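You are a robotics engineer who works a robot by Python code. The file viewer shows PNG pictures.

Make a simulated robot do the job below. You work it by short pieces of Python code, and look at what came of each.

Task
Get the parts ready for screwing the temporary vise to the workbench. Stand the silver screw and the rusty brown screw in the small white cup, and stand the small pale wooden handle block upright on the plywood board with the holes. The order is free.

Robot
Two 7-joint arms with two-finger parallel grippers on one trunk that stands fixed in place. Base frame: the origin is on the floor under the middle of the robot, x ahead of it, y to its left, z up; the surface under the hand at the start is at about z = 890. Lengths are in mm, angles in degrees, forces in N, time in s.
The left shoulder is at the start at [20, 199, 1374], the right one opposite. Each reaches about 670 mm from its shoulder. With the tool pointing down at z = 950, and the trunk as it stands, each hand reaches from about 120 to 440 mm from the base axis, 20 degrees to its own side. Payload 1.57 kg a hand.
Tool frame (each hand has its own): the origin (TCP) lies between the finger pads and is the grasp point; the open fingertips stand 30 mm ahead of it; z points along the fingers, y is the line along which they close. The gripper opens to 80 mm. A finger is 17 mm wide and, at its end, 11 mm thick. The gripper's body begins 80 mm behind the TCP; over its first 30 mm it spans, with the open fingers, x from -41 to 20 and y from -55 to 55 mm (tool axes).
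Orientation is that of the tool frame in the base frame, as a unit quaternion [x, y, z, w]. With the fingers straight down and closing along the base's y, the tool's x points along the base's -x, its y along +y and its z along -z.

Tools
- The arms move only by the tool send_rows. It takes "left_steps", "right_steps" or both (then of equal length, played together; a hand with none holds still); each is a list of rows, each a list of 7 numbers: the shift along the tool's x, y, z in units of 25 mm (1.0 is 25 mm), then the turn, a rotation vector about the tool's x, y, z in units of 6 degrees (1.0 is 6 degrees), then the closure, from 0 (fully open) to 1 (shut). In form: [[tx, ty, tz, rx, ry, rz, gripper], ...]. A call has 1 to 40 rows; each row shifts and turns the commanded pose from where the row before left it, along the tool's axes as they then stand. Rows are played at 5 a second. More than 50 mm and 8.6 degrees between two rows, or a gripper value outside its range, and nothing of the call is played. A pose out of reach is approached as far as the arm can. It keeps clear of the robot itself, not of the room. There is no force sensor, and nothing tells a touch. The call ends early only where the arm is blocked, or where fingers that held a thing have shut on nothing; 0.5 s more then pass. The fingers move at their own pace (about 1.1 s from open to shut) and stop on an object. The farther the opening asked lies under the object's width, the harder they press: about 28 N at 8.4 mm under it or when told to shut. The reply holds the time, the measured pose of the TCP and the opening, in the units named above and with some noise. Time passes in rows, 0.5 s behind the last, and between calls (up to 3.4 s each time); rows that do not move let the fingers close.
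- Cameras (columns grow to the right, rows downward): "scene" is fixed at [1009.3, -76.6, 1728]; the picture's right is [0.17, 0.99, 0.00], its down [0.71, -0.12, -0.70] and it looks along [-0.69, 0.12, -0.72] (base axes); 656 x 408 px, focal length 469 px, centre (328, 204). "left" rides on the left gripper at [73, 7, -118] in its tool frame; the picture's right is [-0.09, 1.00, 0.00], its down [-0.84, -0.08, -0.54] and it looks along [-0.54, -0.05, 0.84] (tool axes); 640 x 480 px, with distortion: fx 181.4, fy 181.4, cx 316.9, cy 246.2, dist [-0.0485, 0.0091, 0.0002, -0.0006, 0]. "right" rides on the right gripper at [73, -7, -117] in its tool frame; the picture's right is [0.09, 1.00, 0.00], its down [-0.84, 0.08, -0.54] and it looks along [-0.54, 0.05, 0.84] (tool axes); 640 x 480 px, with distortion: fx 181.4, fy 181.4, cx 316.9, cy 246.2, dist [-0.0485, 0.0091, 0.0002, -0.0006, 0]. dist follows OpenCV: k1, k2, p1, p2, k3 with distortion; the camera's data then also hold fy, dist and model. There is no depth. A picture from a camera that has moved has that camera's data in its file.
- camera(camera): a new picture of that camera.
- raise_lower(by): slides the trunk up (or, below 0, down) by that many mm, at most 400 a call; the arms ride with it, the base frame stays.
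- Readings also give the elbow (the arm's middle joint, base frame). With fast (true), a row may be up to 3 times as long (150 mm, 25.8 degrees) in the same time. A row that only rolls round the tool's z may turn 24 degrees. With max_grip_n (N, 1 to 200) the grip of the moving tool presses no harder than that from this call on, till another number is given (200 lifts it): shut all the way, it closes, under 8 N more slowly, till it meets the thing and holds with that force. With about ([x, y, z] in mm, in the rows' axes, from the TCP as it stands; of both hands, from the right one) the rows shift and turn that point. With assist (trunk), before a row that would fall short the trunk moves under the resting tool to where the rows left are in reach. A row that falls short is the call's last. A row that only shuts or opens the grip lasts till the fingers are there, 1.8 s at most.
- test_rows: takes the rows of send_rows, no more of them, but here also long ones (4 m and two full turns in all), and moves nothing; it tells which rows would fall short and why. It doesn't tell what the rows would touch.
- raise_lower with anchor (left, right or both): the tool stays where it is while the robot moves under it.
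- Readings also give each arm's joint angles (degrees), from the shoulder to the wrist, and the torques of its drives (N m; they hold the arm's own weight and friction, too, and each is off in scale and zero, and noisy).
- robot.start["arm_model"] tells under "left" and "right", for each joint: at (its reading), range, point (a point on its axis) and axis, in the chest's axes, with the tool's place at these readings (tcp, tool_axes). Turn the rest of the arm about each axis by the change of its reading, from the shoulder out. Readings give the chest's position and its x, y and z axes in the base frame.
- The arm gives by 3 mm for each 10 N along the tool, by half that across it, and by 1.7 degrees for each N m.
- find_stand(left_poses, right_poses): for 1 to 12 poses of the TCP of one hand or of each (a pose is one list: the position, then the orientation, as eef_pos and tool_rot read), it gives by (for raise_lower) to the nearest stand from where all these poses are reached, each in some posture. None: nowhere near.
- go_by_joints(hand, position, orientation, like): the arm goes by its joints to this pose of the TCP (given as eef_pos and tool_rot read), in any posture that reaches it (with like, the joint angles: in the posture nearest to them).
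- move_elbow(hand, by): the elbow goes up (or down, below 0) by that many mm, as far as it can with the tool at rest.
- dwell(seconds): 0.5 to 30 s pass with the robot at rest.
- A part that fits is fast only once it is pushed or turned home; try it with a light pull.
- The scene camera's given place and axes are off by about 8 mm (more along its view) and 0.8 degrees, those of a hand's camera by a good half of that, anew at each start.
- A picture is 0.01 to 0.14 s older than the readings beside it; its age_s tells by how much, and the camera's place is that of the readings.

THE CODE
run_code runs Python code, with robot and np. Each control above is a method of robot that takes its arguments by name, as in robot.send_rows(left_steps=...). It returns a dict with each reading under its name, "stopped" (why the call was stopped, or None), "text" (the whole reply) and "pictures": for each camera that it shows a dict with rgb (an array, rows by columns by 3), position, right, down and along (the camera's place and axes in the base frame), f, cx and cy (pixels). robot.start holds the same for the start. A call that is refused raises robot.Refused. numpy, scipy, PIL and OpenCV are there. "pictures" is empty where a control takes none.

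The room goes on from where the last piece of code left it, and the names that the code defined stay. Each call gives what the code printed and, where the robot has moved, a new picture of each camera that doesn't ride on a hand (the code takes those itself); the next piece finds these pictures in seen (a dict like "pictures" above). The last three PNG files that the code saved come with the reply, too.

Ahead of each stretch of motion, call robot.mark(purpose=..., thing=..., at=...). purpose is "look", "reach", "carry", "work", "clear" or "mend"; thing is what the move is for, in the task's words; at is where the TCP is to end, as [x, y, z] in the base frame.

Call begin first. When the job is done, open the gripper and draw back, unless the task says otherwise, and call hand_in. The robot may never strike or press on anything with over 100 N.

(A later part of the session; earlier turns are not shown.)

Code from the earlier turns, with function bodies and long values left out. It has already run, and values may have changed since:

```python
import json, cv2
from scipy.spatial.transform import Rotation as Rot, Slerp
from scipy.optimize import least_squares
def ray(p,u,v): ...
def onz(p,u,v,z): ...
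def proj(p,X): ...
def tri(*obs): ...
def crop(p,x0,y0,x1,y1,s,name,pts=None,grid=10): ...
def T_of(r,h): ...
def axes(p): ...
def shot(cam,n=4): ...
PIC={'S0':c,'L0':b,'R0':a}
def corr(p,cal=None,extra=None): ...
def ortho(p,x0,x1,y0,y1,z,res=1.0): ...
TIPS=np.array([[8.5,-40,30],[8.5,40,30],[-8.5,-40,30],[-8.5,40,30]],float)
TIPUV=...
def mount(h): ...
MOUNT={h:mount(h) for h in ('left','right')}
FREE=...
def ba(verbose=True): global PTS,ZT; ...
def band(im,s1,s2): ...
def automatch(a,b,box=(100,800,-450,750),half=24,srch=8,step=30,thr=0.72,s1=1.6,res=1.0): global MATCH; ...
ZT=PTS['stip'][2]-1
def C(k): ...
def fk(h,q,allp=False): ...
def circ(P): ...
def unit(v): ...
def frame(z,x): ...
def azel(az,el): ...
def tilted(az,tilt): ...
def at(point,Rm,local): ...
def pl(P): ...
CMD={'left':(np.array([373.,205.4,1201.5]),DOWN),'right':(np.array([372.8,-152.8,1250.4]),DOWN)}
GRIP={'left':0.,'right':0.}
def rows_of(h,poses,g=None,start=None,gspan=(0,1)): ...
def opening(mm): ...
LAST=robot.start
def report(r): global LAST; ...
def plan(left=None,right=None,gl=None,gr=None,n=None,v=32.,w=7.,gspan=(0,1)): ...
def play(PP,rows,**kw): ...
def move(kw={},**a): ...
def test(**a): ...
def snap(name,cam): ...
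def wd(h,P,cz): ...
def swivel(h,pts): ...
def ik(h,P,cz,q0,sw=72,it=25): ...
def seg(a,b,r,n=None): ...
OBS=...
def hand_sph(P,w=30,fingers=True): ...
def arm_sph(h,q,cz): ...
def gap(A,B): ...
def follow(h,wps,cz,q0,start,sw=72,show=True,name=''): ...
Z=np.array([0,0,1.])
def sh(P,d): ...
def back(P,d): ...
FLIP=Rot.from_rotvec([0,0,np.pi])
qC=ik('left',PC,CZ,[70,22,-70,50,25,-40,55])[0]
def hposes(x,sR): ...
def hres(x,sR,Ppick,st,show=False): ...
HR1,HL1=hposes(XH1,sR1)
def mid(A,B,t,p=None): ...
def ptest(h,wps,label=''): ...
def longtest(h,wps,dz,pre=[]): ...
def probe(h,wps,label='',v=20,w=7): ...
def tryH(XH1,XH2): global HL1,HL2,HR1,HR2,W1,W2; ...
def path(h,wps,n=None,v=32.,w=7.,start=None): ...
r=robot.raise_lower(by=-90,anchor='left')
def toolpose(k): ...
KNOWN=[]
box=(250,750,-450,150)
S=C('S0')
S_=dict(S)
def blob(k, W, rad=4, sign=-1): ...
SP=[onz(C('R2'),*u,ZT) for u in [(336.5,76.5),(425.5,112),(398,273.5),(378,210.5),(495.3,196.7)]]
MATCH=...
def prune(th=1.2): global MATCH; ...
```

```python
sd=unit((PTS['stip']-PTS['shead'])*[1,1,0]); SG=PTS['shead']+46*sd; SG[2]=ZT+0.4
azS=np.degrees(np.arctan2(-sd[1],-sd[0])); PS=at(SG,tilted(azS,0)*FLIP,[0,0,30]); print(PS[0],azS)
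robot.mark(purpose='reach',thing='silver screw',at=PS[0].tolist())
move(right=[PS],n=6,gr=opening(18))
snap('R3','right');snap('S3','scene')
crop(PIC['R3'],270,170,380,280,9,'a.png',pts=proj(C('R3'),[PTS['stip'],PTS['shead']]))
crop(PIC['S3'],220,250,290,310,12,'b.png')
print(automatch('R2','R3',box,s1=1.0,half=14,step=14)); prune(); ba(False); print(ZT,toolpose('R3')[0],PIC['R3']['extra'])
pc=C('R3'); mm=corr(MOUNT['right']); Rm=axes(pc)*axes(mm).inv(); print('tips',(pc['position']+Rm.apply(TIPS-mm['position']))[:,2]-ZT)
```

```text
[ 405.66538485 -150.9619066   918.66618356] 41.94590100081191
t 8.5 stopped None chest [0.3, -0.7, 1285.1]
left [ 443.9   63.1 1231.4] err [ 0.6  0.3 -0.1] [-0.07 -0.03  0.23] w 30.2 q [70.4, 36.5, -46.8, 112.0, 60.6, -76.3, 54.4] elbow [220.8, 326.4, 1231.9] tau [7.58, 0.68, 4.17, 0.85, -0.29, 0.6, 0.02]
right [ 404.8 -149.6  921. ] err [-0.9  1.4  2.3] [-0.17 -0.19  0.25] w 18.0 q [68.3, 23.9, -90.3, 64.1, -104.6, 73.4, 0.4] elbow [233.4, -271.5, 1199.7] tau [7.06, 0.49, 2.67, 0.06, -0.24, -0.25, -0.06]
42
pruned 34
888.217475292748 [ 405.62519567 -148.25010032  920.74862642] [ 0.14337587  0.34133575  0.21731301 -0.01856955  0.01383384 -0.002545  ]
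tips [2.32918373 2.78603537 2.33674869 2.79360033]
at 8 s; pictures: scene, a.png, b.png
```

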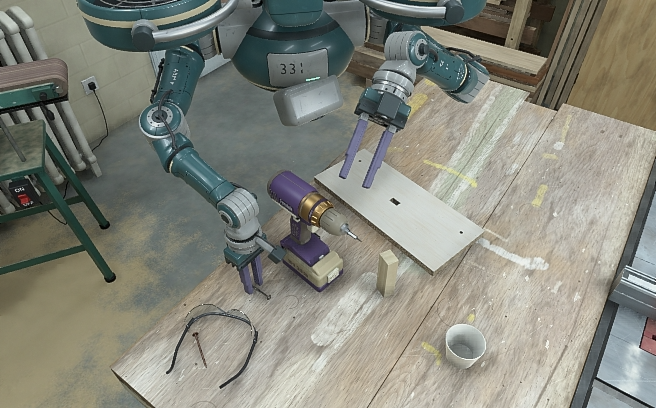

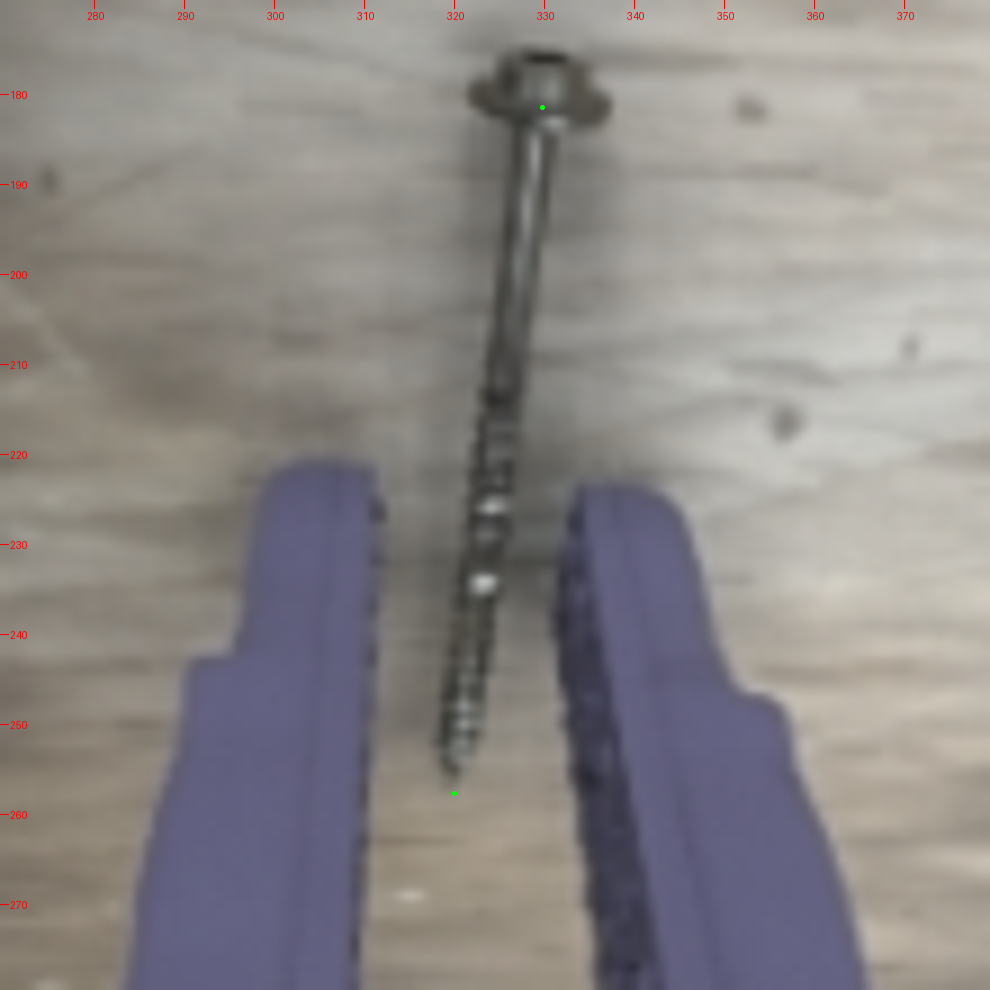

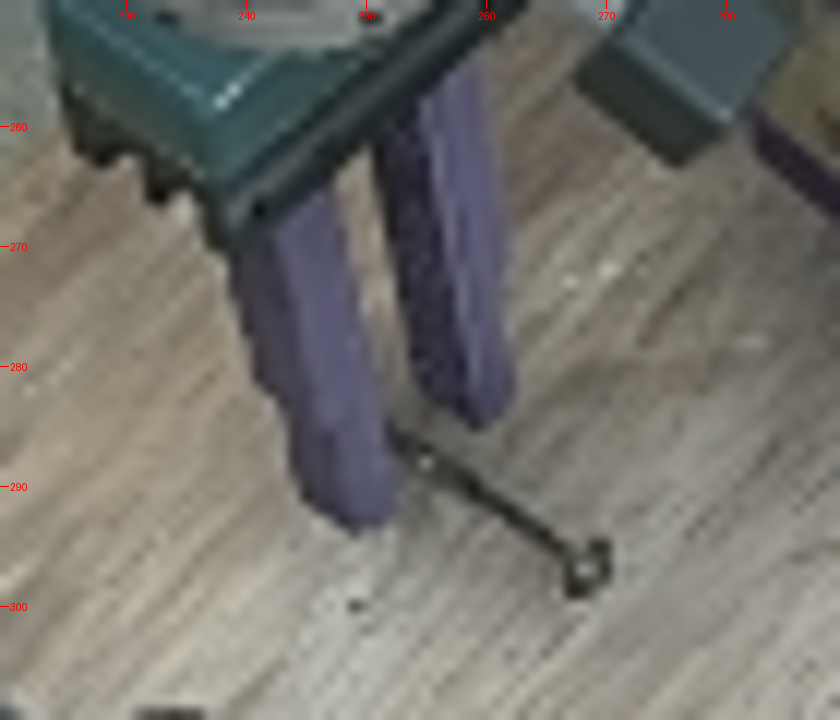

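```python
for q,cz in (([72.5, 26.7, -87.6, 70.8, -103.3, 79.8, 3.0],1374.8),([73.2, 26.9, -88.8, 71.0, -102.5, 79.2, 3.1],1285.1),([68.3, 23.9, -90.3, 64.1, -104.6, 73.4, 0.4],1285.1)): print(fk('right',q)[0]+[0,0,cz])
def relpose(a,b,**kw):
    # pose of picture b from bench texture alone, relative to picture a
    global MATCH
    keep=list(MATCH); n=automatch(a,b,**kw); ms=[m for m in MATCH if (m[0],m[2])==(a,b)]; MATCH=keep
    W=np.array([onz(C(a),*m[1],ZT) for m in ms]); U=np.array([m[3] for m in ms])
    s=least_squares(lambda e:np.r_[(proj(corr(PIC[b],None,e),W)-U).ravel()/0.3,e/[2,2,2,.15,.15,.15]],np.zeros(6),loss='soft_l1')
    PIC[b]['extra']=s.x; print(b,n,'extra',s.x.round(2),'res',np.median(abs(s.fun))*0.3)
def vistool(k):
    pc=C(k); mm=corr(MOUNT[pc['cam']]); Rm=axes(pc)*axes(mm).inv(); return pc['position']-Rm.apply(mm['position']),Rm
MATCH=[m for m in MATCH if m[2]!='R3']
relpose('R2','R3',box=box,s1=1.0,half=14,step=14)
for k in ('R1','R2','R3'): print(k,vistool(k)[0])
t,Rm=vistool('R3'); print(Rm.inv().apply(np.array([PTS['stip'],PTS['shead']])-t))
crop(PIC['R3'],0,0,640,400,2,'a.png',grid=50)
```

```text
[ 406.81315018 -149.07552185 1052.82306083]
[ 406.68670478 -149.89388042  963.39459014]
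[ 405.55077045 -150.32519843  920.59869906]
R3 38 extra [ 0.58  0.42  0.69 -0.01 -0.12  0.01] res 0.04859565876989791
R1 [ 406.38207921 -148.80774831 1052.52283614]
R2 [ 406.74933527 -148.89656394  963.2248109 ]
R3 [ 405.3366672  -148.99828685  920.39980195]
[[-28.32402398   1.41652354  28.44886365]
 [ 45.07702923   1.59835755  27.36675456]]
at 8 s; pictures: a.png
```

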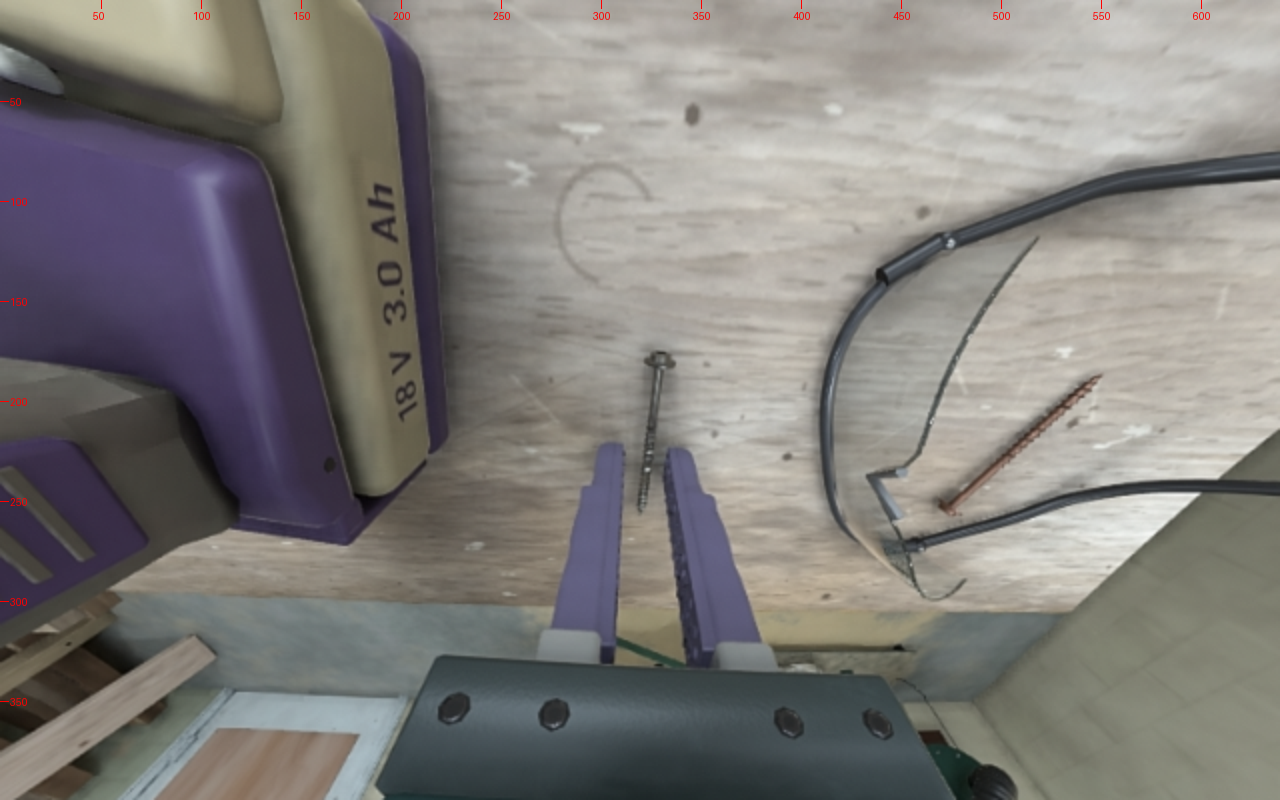

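```python
def grip(h,g,**kw):
    r=robot.send_rows(**{h+'_steps':[[0,0,0,0,0,0,g]]},**kw); GRIP[h]=g; report(r); return r
grip('right',1.0)
snap('R4','right');snap('S4','scene')
crop(PIC['R4'],270,170,380,280,9,'a.png',pts=proj(C('R3'),[PTS['stip'],PTS['shead']]))
relpose('R2','R4',box=box,s1=1.0,half=14,step=14); print(vistool('R4')[0])
```

```text
t 9.2 stopped None chest [0.4, -0.7, 1285.1]
left [ 444.    63.2 1231.1] err [ 0.7  0.4 -0.4] [-0.07 -0.03  0.23] w 30.2 q [70.4, 36.5, -46.8, 112.1, 60.5, -76.3, 54.4] elbow [220.8, 326.4, 1231.9] tau [7.66, 0.38, 4.05, 0.68, -0.3, 0.57, -0.01]
right [ 406.4 -148.9  918.8] err [0.7 2.1 0.1] [-0.07 -0.15  0.15] w 3.2 q [68.2, 23.7, -90.2, 63.9, -104.4, 73.4, 0.2] elbow [231.4, -270.0, 1197.7] tau [7.06, 0.65, 1.99, -0.2, -0.47, -0.19, 0.04]
R4 33 extra [-0.22 -0.1  -1.38 -0.05 -0.09 -0.01] res 0.042379197074993165
[ 405.5203127  -148.33594     920.35830653]
at 9 s; pictures: scene, a.png
```

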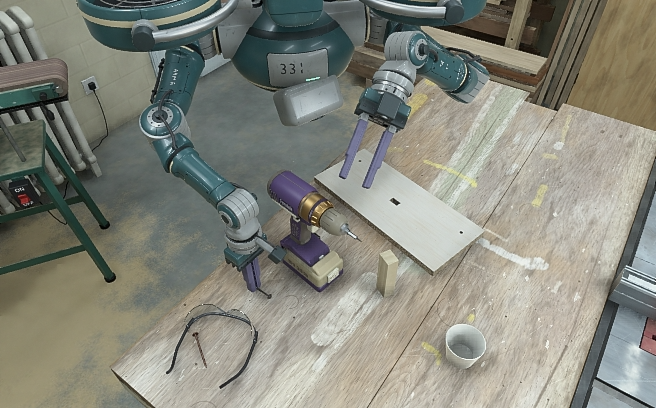

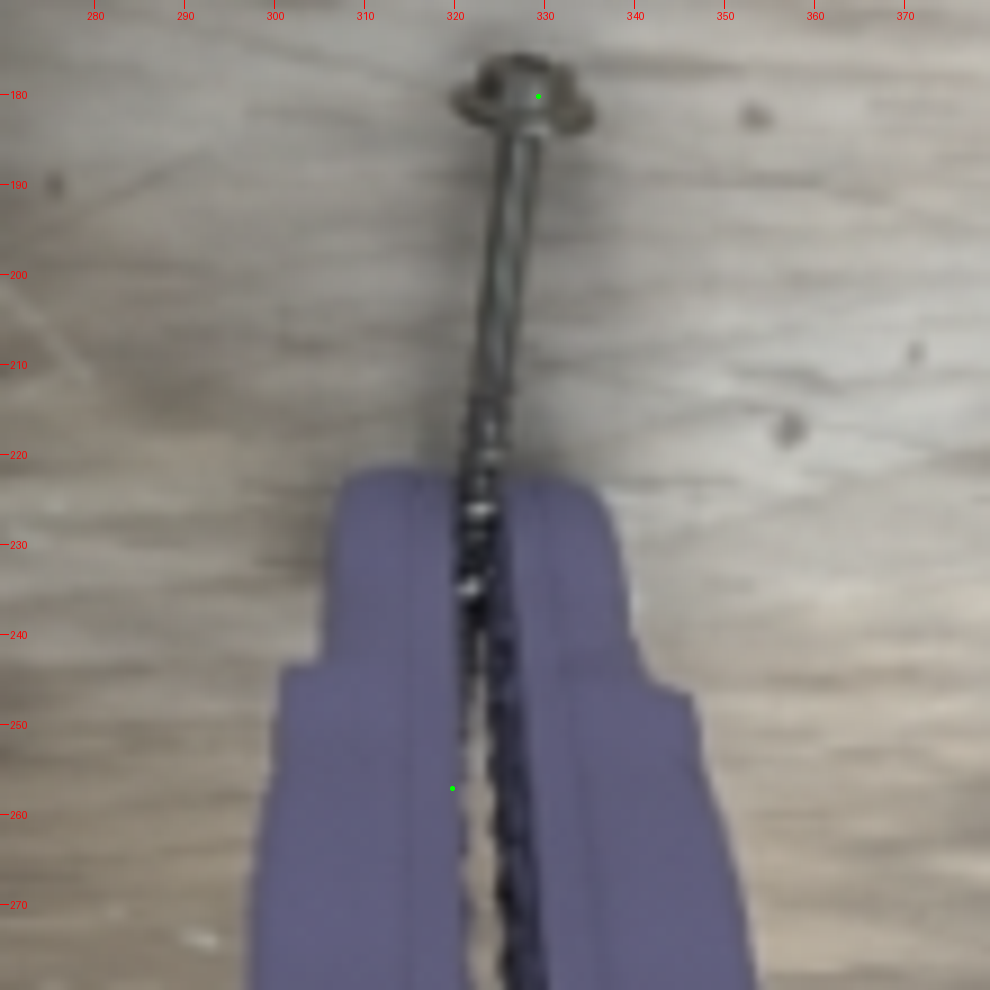

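```python
W1=[sh(PS,[0,0,50]),mid(PS,HR1,0.1,[425,-165,1120]),mid(PS,HR1,0.6,[465,-100,1180]),HR1]
follow('right',W1,1285,LAST['right_joint angles'],PS,sw=80)
r=test(right=W1)
if 'every row' in r['text']:
    robot.mark(purpose='carry',thing='silver screw',at=HR1[0].tolist())
    move(right=W1)
    snap('R5','right');snap('L5','left');snap('S5','scene')
    crop(PIC['R5'],270,170,380,280,9,'a.png');crop(PIC['L5'],120,60,480,330,4,'b.png',grid=20);crop(PIC['S5'],220,100,420,280,6,'c.png')
```

```text
17 end [ 78.  36. -78.  79. -62.  37.  -5.] j5-7 min [-110.   37.   -5.] max [-62.  95.   4.] step 9.0 {'drill': 30, 'block': 175} e 0.0
17 rows: every row is in reach
t 13.0 stopped None chest [0.3, -0.7, 1285.1]
left [ 443.9   63.1 1231.2] err [ 0.6  0.3 -0.3] [-0.1   0.2   0.28] w 30.2 q [70.4, 36.5, -46.8, 112.0, 60.6, -76.3, 54.4] elbow [220.8, 326.4, 1231.9] tau [7.59, 0.69, 4.14, 1.01, -0.29, 0.65, 0.02]
right [ 480.   -11.6 1160.8] err [-0.4  0.9 -0.7] [-0.01  0.   -0.23] w 3.2 q [66.2, 31.8, -58.5, 79.8, -79.2, 46.8, 1.1] elbow [222.3, -306.0, 1211.1] tau [8.16, 0.63, 4.07, 1.81, 0.29, -0.69, 0.06]
at 13 s; pictures: scene, a.png, b.png, c.png
```

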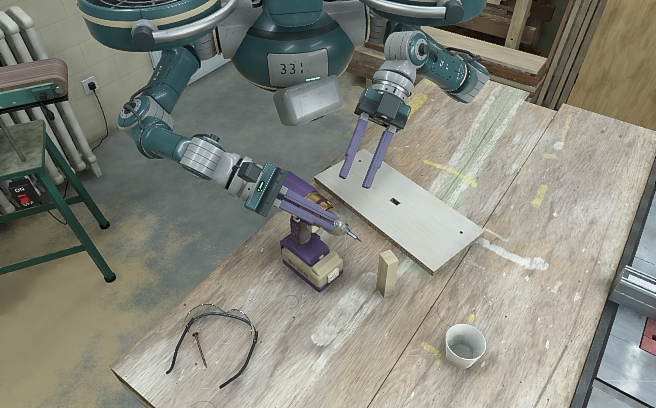

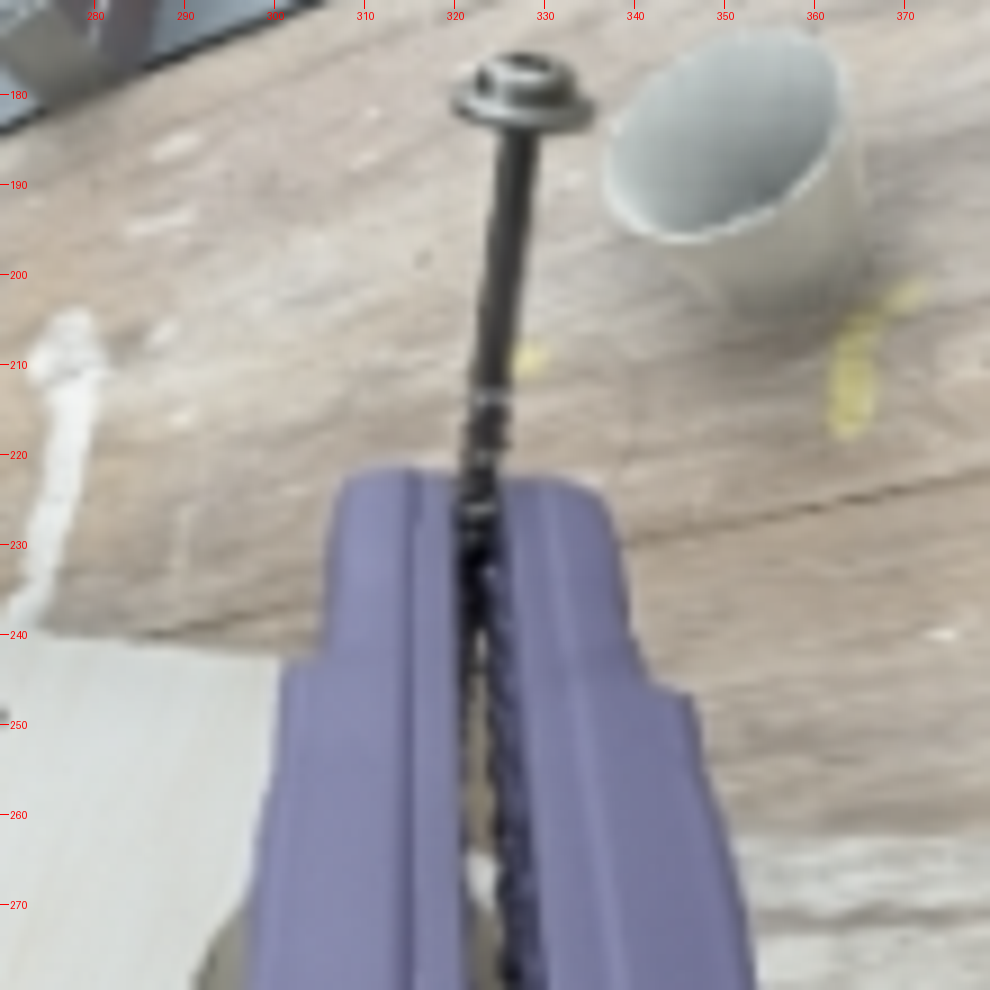

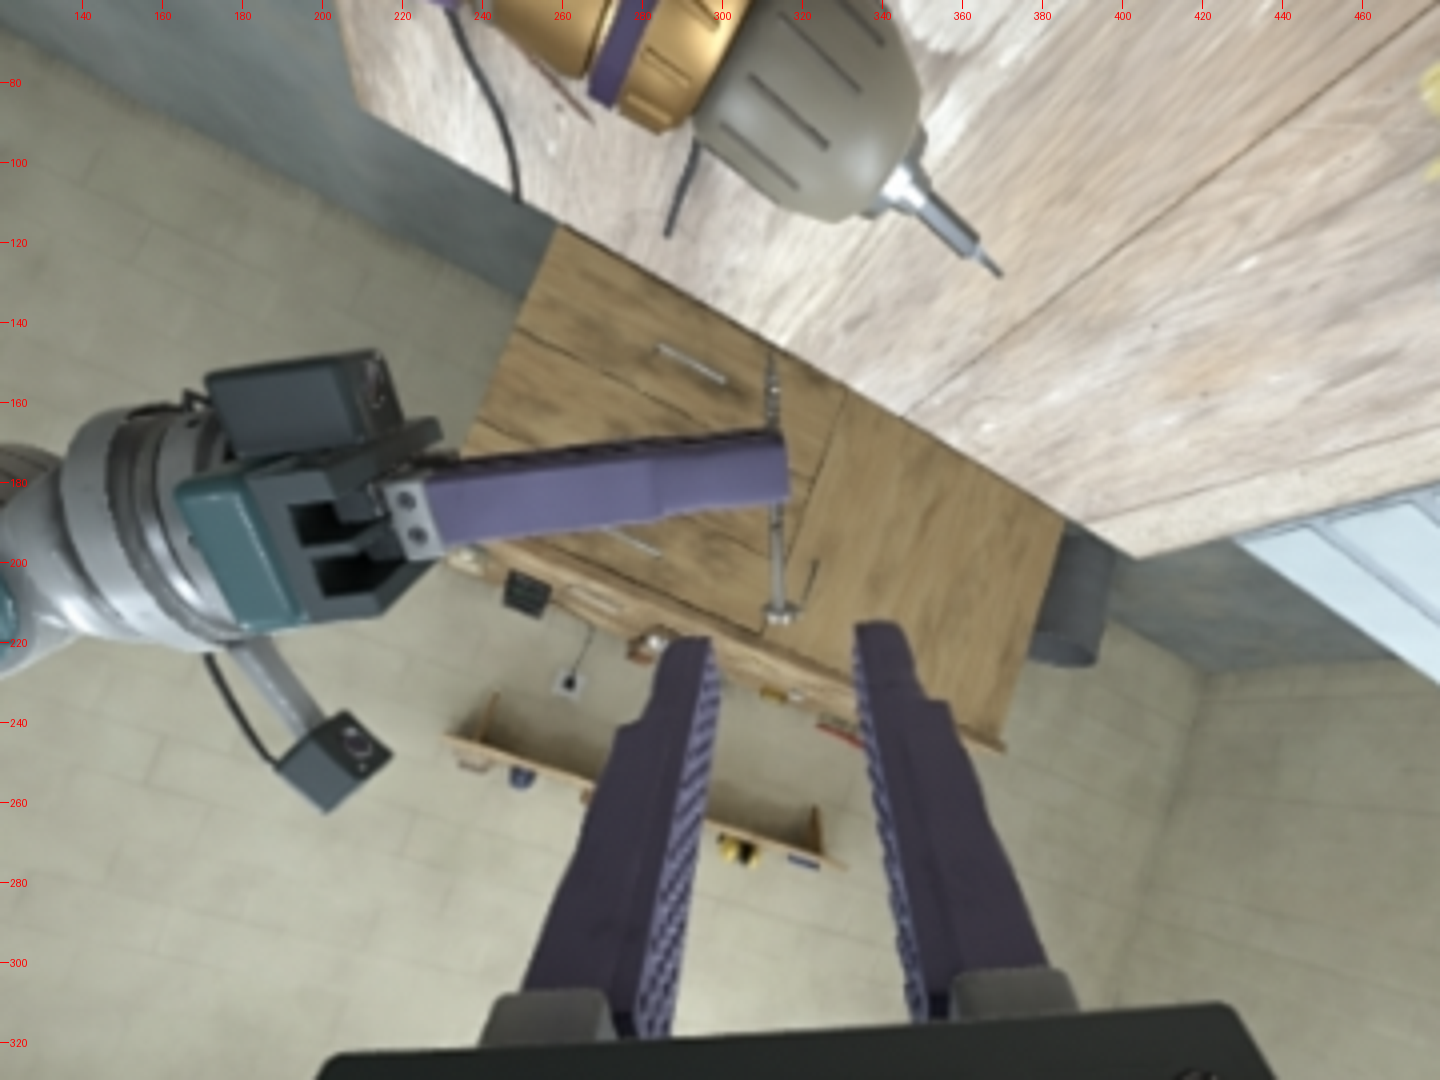

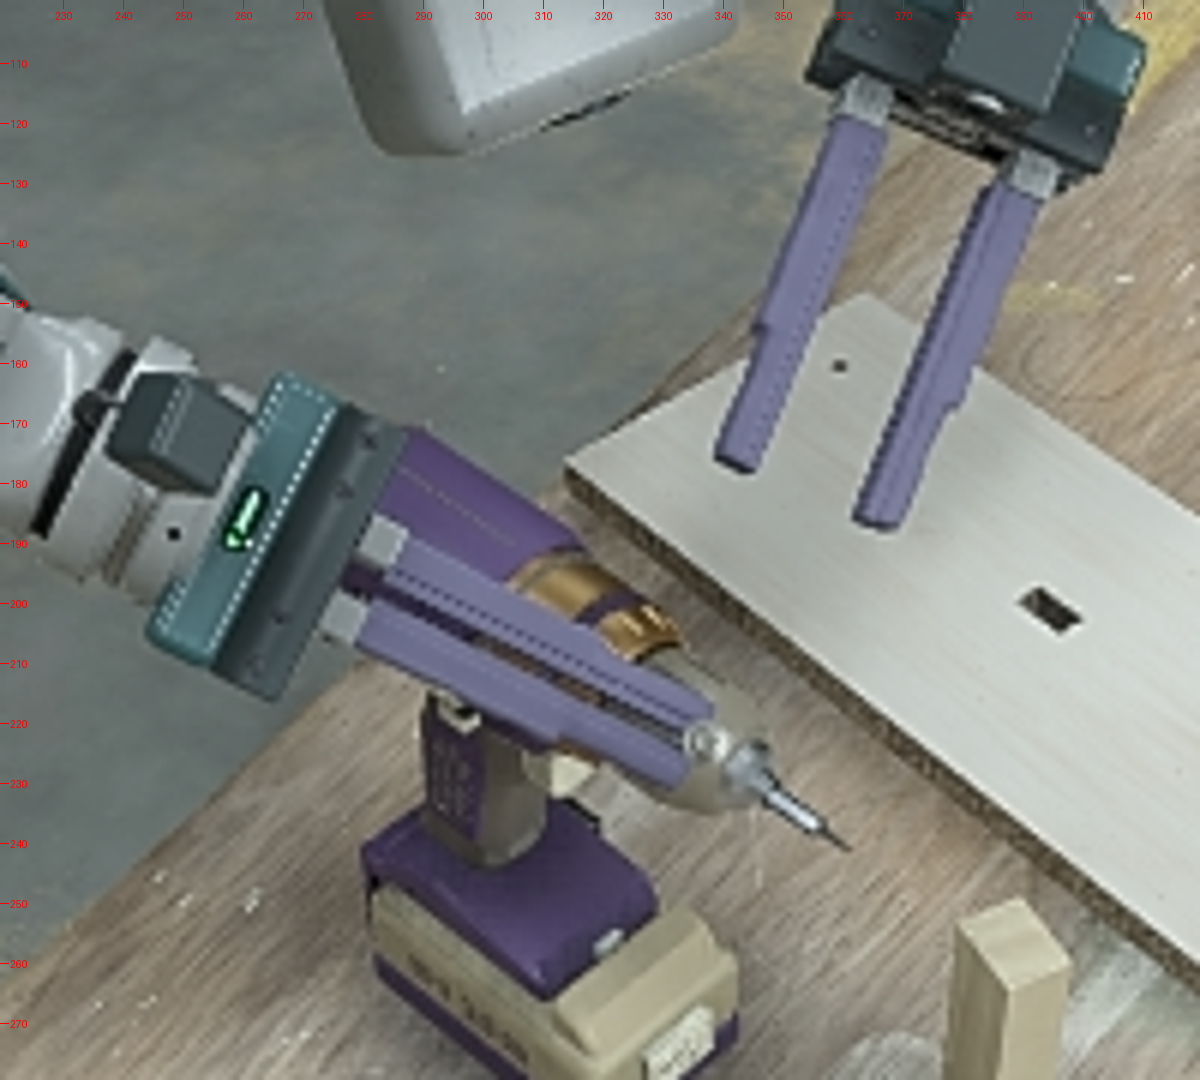

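```python
crop(PIC['L5'],285,138,345,228,11,'a.png',grid=5)
for k in ('R3','R4','S1','S2','S3','S4','S5'): globals().setdefault('OLD',{})[k]=PIC.pop(k)
FREE['h5']={'R5':(327.6,180.9),'L5':(314.5,212),'S0':(337.2,222.8)}
FREE['dtip'].update(L5=(369.8,128.3),L1=(369.8,129))
FREE['cup'].update(R5=(350.2,184.8))
t,Rm=toolpose('L5')
KNOWN+=[('S0',t+Rm.apply([0,-19.6,30]),(342,177.2),0.7),('S0',t+Rm.apply([0,19.6,30]),(365.5,186.7),0.7)]
print(automatch('S0','R5',(200,800,0,700)),automatch('L0','R5',(200,800,0,700)),automatch('S0','L5',(450,800,-200,400),s1=2))
ba()
print(vistool('L5')[0],vistool('R5')[0],CMD['left'][0],CMD['right'][0])
for k in ('L5','R5'):
    t,Rm=vistool(k); print(k,Rm.inv().apply(PTS['h5']-t))
def onplane(p,uv,P0,n):
    o,d=ray(p,*uv); return o+d*((P0-o)@n)/(d@n)
t,Rm=vistool('R5'); tl,Rl=vistool('L5')
for uv in ((312,147),(314.5,212),(316.5,183.5),(315.7,170)):
    W=onplane(C('L5'),uv,t,Rm.apply([0,1,0])); print(Rm.inv().apply(W-t).round(1),Rl.inv().apply(W-tl).round(1))
```

```text
79 86 8
{'scene': [-6.8, 4.75, -1.85, 0.86, -0.38, 0.28], 'left': [0.29, 0.72, -2.08, 0.18, 0.33, 0.01], 'right': [-3.64, -5.81, -0.61, -0.46, -0.06, 0.24]}
ZT 889.12 +- 0.58
{'prior': (60, 0.67), 'tips': (16, 1.46), 'known': (12, 0.93), 'free': (80, 0.27), 'S0L0': (194, 0.14), 'S0R0': (240, 0.3), 'L0R0': (164, 0.34), 'S0R1': (6, 0.3), 'R0R1': (16, 0.52), 'R1R2': (68, 0.19), 'S0R2': (8, 0.36), 'S0L1': (16, 0.6), 'R2S0': (20, 0.26), 'R2R1': (20, 0.21), 'S0R5': (158, 0.38), 'L0R5': (172, 0.26), 'S0L5': (16, 0.58)}
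stip [ 385.4 -169.1  892.8]
shead [ 440.1 -120.   893.9]
rhead [ 500.2 -269.7  895.1]
rtip [ 573.1 -248.   890.5]
gtip [ 627.8 -218.6  916.7]
slot [221.4 211.3 906.2]
hole [347.5 335.5 907.1]
corner [443.8 237.  906.7]
cup [630.9 229.  941.3]
btop [ 461.1  125.  1000.2]
dtip [ 485.3   60.  1089.7]
h5 [ 520.5   10.  1183.4]
[ 444.93754258   61.67343726 1231.70227698] [ 479.97861043  -12.48211238 1161.6315213 ] [ 443.34654225   62.77717597 1231.47407303] [ 480.43329314  -12.48250493 1161.48978207]
L5 [-15.93401006  -3.09288633 102.25066995]
R5 [45.377068    0.13067776 23.76871472]
[-30.1  -0.   28.3] [ 59.5   1.6 102.3]
[45.2  0.  23.9] [-15.7  -2.9 102.1]
[ 9.4  0.  29.7] [ 20.    2.9 102.5]
[-6.   0.  30.2] [ 35.4   3.4 102.5]
at 13 s; pictures: a.png
```

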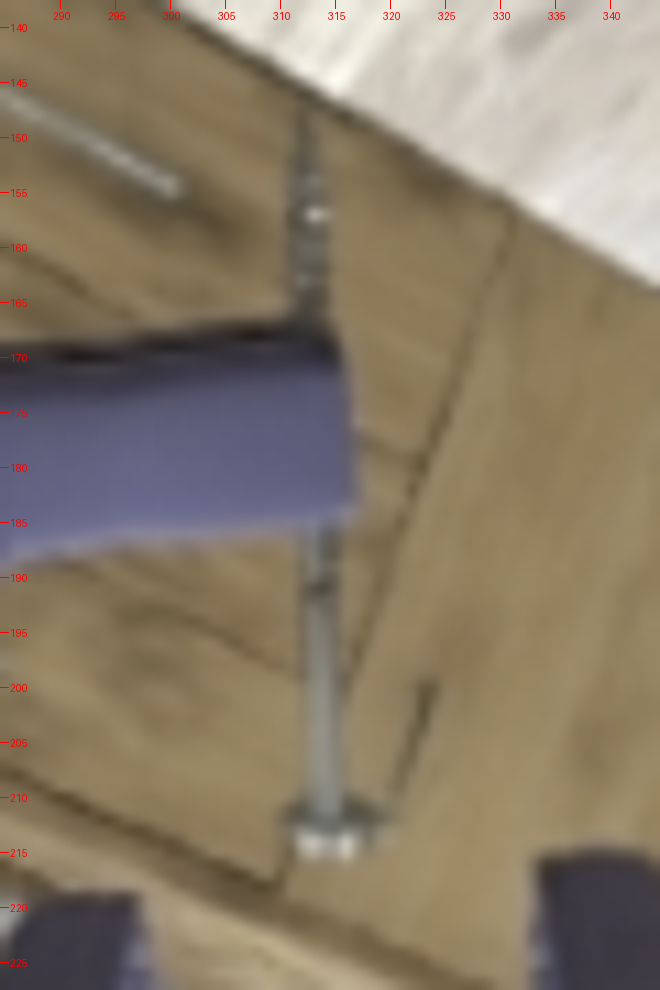

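```python
def rel_target(h,head,tip,hx=-14,hz=24):
    Rr=Rot.from_matrix(np.stack([(x:=unit(np.array(tip)-head)),(y:=unit(np.cross(Z,x))),np.cross(x,y)],1))
    tr=np.array(head)-Rr.apply([hx,0,hz]); return (CMD[h][0]+CMD[h][1].apply(tr),CMD[h][1]*Rr)
HL1b=rel_target('left',np.array([-15.8,-3.0,102.2]),[59,1.6,102.3]); print(HL1b[0],HL1[0])
robot.mark(purpose='reach',thing='silver screw',at=HL1b[0].tolist())
move(left=[back(HL1b,30),HL1b],n=7,gl=opening(18))
snap('R6','right');snap('L6','left')
crop(PIC['R6'],260,160,380,260,9,'a.png');crop(PIC['L6'],270,145,360,265,9,'b.png',pts=proj(corr(MOUNT['left']),[[-14,0,24],[60.5,0,24],[15,0,24]]))
```

```text
[ 493.86880592   22.63310103 1187.18057892] [ 494.40585493   23.50672958 1184.03170137]
t 14.9 stopped None chest [0.3, -0.7, 1285.1]
left [ 493.5   22.2 1186.6] err [-0.4 -0.4 -0.6] [-0.19 -0.12 -0.04] w 18.2 q [68.5, 25.8, -53.3, 95.5, 52.5, -66.5, 45.7] elbow [235.8, 285.8, 1216.9] tau [8.41, 0.51, 4.09, 1.93, -0.3, 0.67, 0.01]
right [ 479.8  -12.  1160.7] err [-0.6  0.5 -0.8] [-0.22  0.06 -0.15] w 3.2 q [66.3, 31.8, -58.5, 79.7, -79.2, 47.0, 1.1] elbow [220.2, -305.8, 1211.6] tau [8.36, 0.3, 4.3, 1.53, 0.36, -0.59, -0.01]
at 15 s; pictures: scene, a.png, b.png
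```

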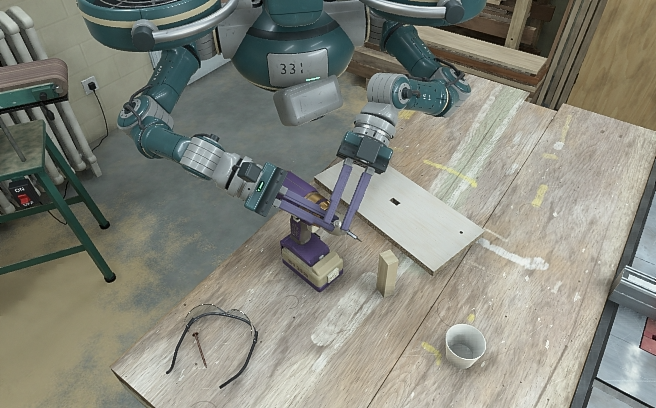

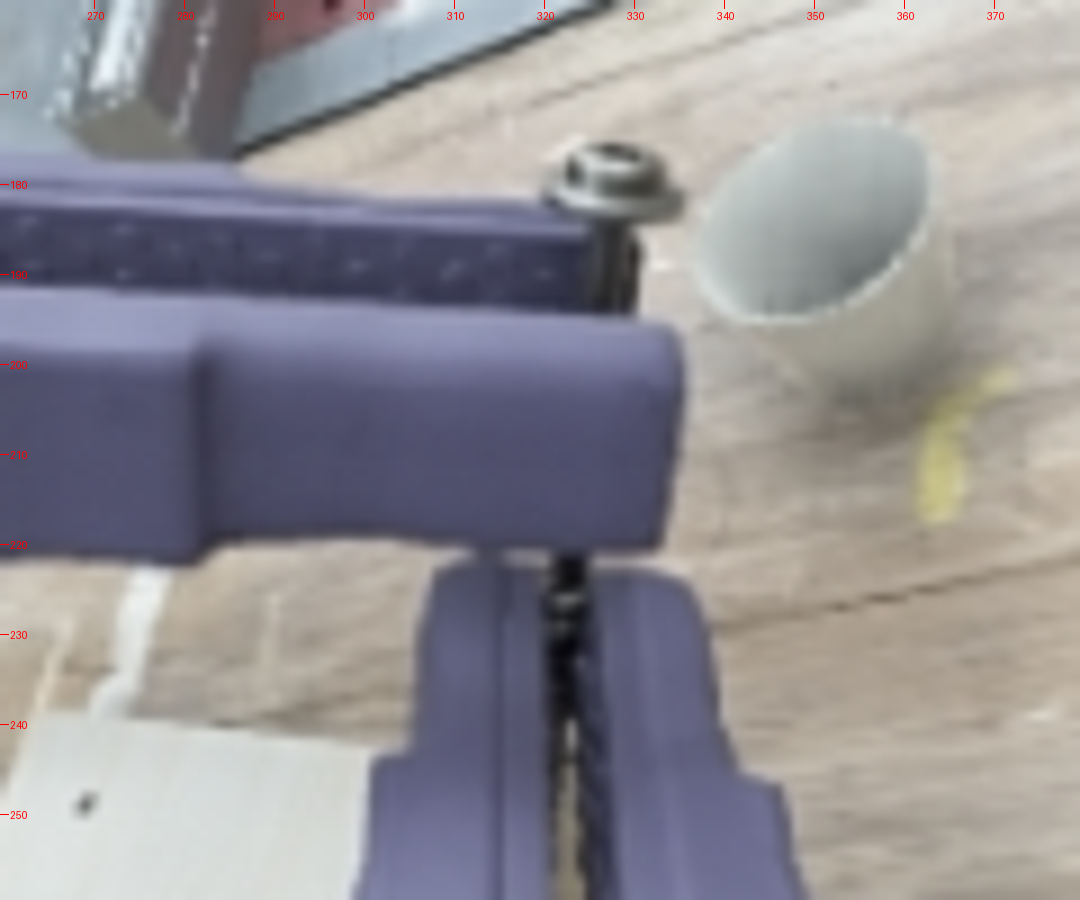

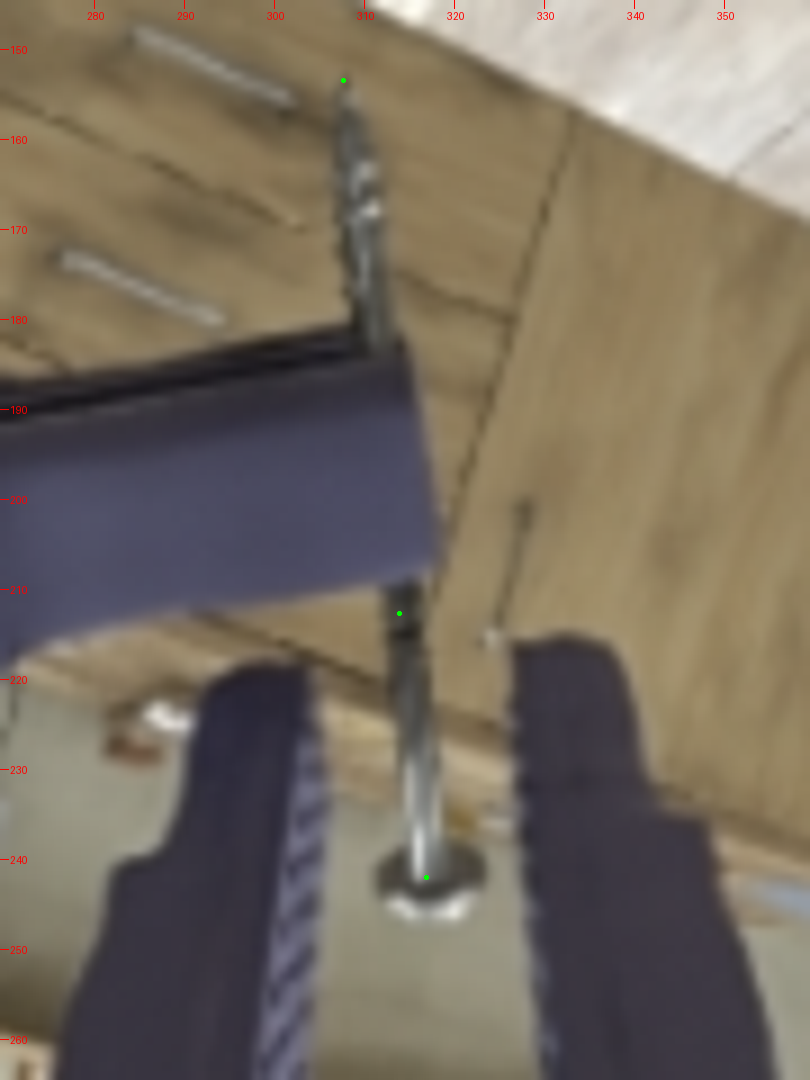

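```python
r=grip('left',1.0)
if 2<r['left_grip_width']<6:
    robot.mark(purpose='clear',thing='silver screw',at=back(HR1,50)[0].tolist())
    grip('right',opening(22))
snap('R7','right');snap('L7','left')
crop(PIC['R7'],260,160,380,260,9,'a.png');crop(PIC['L7'],270,145,360,265,9,'b.png',pts=proj(corr(MOUNT['left']),[[-14,0,24],[60.5,0,24],[15,0,24]]))
for k in ('R6','L6','R7','L7'): OLD[k]=PIC.pop(k)
```

```text
t 15.9 stopped None chest [0.3, -0.7, 1285.1]
left [ 493.5   22.2 1186.7] err [-0.4 -0.4 -0.5] [-0.19 -0.12 -0.04] w 3.6 q [68.5, 25.8, -53.2, 95.5, 52.5, -66.5, 45.7] elbow [235.8, 285.8, 1216.9] tau [8.97, -0.18, 4.02, 1.87, -0.26, 0.62, 0.0]
right [ 479.8  -12.  1160.8] err [-0.6  0.5 -0.7] [-0.18  0.11 -0.25] w 3.2 q [66.3, 31.8, -58.5, 79.8, -79.2, 46.9, 1.2] elbow [220.2, -305.8, 1211.6] tau [8.34, 0.89, 4.15, 1.61, 0.35, -0.6, 0.0]
t 16.9 stopped None chest [0.3, -0.7, 1285.1]
left [ 493.5   22.2 1186.6] err [-0.4 -0.4 -0.6] [-0.19 -0.12 -0.04] w 3.6 q [68.5, 25.8, -53.3, 95.5, 52.5, -66.5, 45.7] elbow [235.8, 285.8, 1216.9] tau [8.6, 0.29, 4.01, 1.67, -0.23, 0.66, 0.03]
right [ 479.8  -12.1 1160.7] err [-0.6  0.4 -0.8] [-0.18  0.11 -0.25] w 22.5 q [66.3, 31.8, -58.5, 79.8, -79.2, 46.9, 1.2] elbow [220.2, -305.8, 1211.6] tau [8.6, 0.41, 4.28, 1.41, 0.36, -0.6, -0.01]
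at 17 s; pictures: scene, a.png, b.png
```

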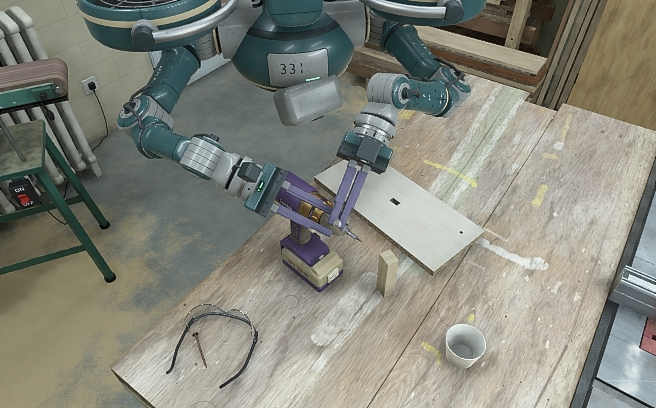

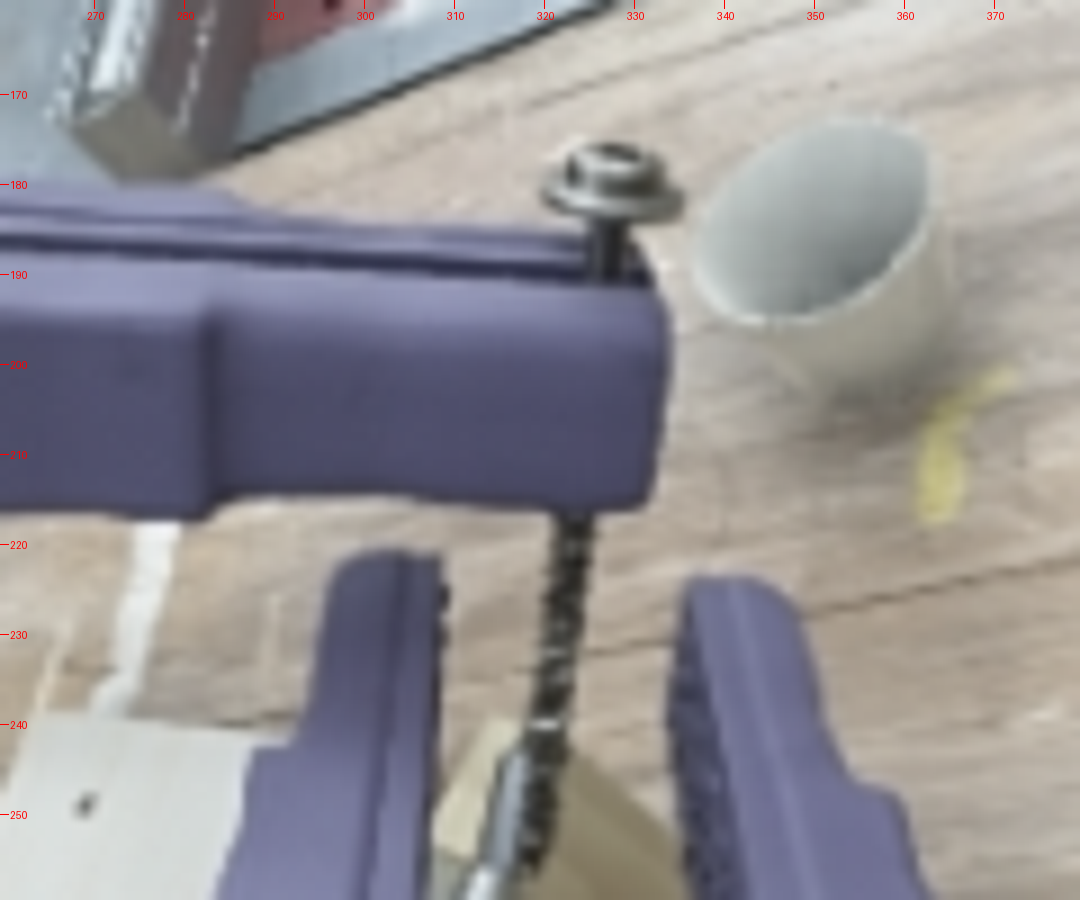

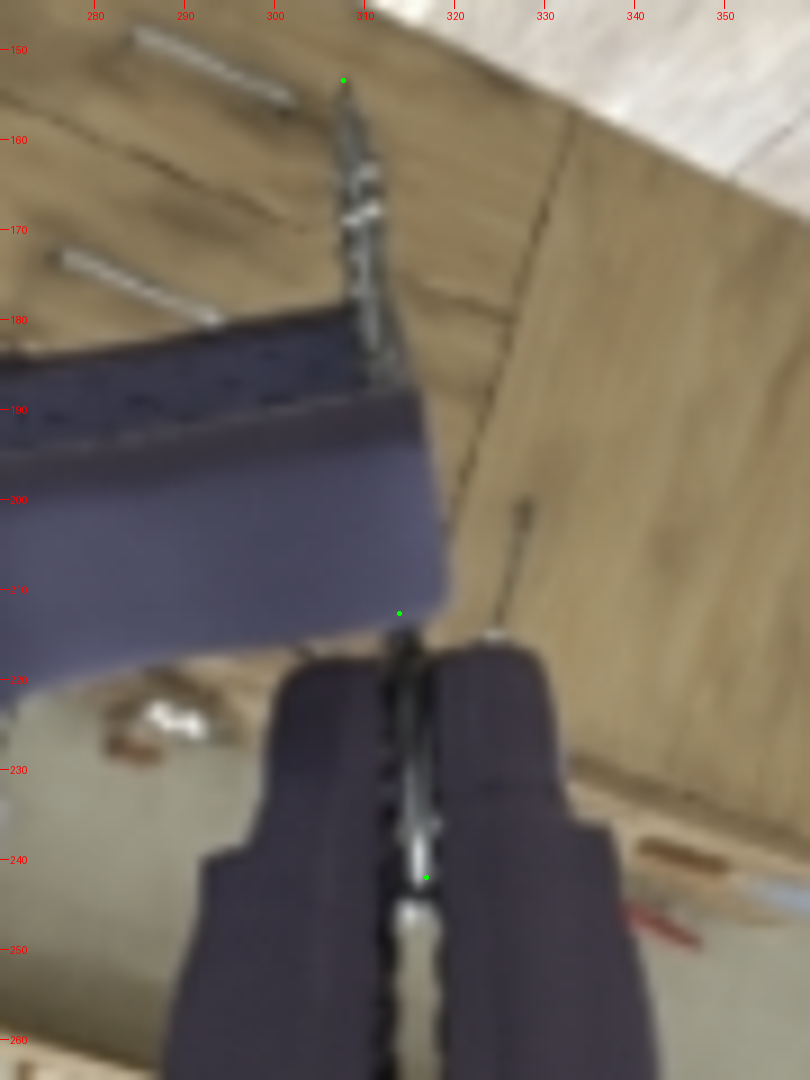

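```python
ZB=890.2  # bench height by touch
CUP=np.array([630.9,229.,0]); TIP1=np.array([60.5,0,25.])
AZ1=-15
PC=at(CUP+[0,0,896.5]+2*azel(AZ1,0),tilted(AZ1,68),TIP1)
rd=unit((PTS['rtip']-PTS['rhead'])*[1,1,0]); RG=PTS['rhead']+39.5*rd; RG[2]=ZB+0.2; azR=np.degrees(np.arctan2(rd[1],rd[0]))
PR=at(RG,tilted(azR,20.5)*FLIP,[-8.5,0,30])
print(PC[0],wd('left',PC,1145),PR[0],azR,wd('right',PR,1145))
AC=sh(PC,[0,0,205]); AR=sh(back(PR,20),[0,0,165])
wl=[sh(CMD['left'],[12,24,2]),mid(CMD['left'],AC,0.5,[565,130,1185]),AC]
wr=[back(HR1,30),mid(HR1,AR,0.45,[485,-150,1150]),AR]
follow('left',wl,1285,LAST['left_joint angles'],CMD['left'],sw=60); follow('right',wr,1285,LAST['right_joint angles'],CMD['right'],sw=65)
print('screw-drill',min(gap(np.array(seg(p[0]+p[1].apply(TIP1),p[0]+p[1].apply([-18,0,25]),3)),OBS['drill']) for p in path('left',wl)))
longtest('left',wl+[sh(PC,[0,0,140])],0); longtest('right',wr+[sh(PR,[0,0,140])],0)
q=ik('left',PC,1145,qC,60)[0]; print(q.round(),fk('left',q,True)[2][[3,5]]+[0,0,1145],gap(np.vstack([hand_sph(PC),arm_sph('left',q,1145)]),OBS['block']),PC[0]+PC[1].apply([97,7,-132]))
r=test(left=wl,right=wr)
```

```text
[632.33353297 228.615886   961.95978804] 444.2 [ 535.65266838 -259.16731005  921.47692842] 16.569397279172186 453.3
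 10 end [ 69.  32. -53.  54.  63. -31.  -2.] j5-7 min [ 54. -64.  -2.] max [ 63. -31.  45.] step 8.0 {'drill': 75, 'block': 158} e 0.0
 11 end [  82.   30.  -62.   44. -110.   81.   -6.] j5-7 min [-110.   47.   -6.] max [-76.  81.   6.] step 9.0 {'drill': 58, 'block': 184} e 0.0
screw-drill 28.21550658966583
left 0 every row is in reach
right 0 every row is in reach
[ 63.  29. -53.  46.  71. -22. -14.] [[ 223.2260928   294.8587587  1058.80550335]
 [ 444.24068504  279.00686422 1040.58456205]] 70.97809232624786 [480.82858484 276.45844776 921.47102447]
11 rows: every row is in reach
at 17 s; pictures: scene
```

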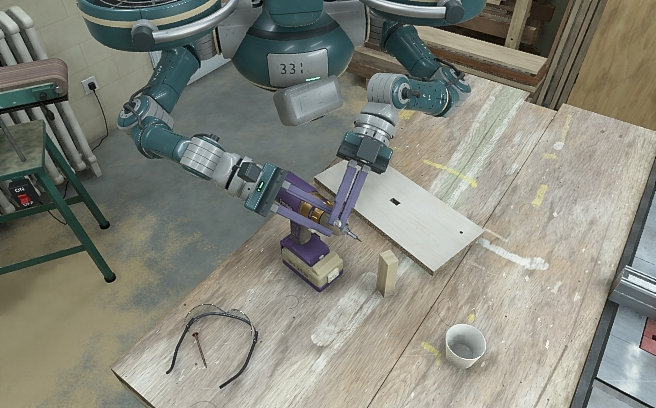

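```python
robot.mark(purpose='carry',thing='silver screw',at=PC[0].tolist())
r=move(left=wl,right=wr,n=13,gr=opening(22))
if not r['stopped'] and r['left_grip_width']>2:
    r=robot.raise_lower(by=-140)
    for h in CMD: CMD[h]=sh(CMD[h],[0,0,-140])
    report(r)
snap('R8','right');snap('L8','left');S8=shot('scene')
rim=np.array([CUP+[0,0,941.3]+35.2*azel(a,0) for a in range(0,360,20)])
crop(PIC['R8'],160,80,480,330,4,'a.png',grid=20,pts=proj(C('R8'),[PTS['rhead'],PTS['rtip']]));crop(PIC['L8'],230,60,390,240,6,'b.png',pts=proj(C('L8'),rim));crop(S8,120,100,560,408,3,'c.png',grid=50)
```

```text
t 20.1 stopped None chest [0.3, -0.7, 1285.1]
left [ 634.   228.6 1168.4] err [ 1.7 -0.   1.4] [-0.12  0.15 -0.21] w 3.6 q [68.4, 31.1, -49.5, 53.0, 62.5, -32.4, -5.2] elbow [222.2, 305.4, 1217.6] tau [10.64, 0.56, 3.28, 2.04, 0.15, 0.81, -0.07]
right [ 527.8 -260.6 1105.5] err [-1.1  0.6  0.3] [-0.04 -0.11 -0.11] w 22.5 q [86.4, 31.6, -74.3, 45.1, -100.7, 77.0, -4.3] elbow [239.9, -305.0, 1279.0] tau [9.96, -0.27, 2.51, 0.47, 0.0, -0.33, -0.05]
t 22.3 stopped None chest [-0.1, -0.0, 1143.3]
left [ 633.6  228.7 1029.5] err [1.3 0.1 2.5] [-0.22  0.17 -0.28] w 3.6 q [69.3, 31.7, -51.6, 53.1, 63.5, -31.9, -4.2] elbow [226.6, 307.8, 1084.7] tau [9.91, 0.4, 3.37, 2.18, 0.06, 0.88, -0.04]
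right [ 528.9 -260.6  965.2] err [-0.   0.6 -0. ] [-0.04 -0.11 -0.11] w 22.5 q [87.2, 31.6, -76.0, 44.8, -99.2, 76.5, -4.3] elbow [237.7, -303.5, 1139.9] tau [9.07, 0.36, 2.7, 0.7, -0.01, -0.38, -0.01]
at 22 s; pictures: scene, a.png, b.png, c.png
```

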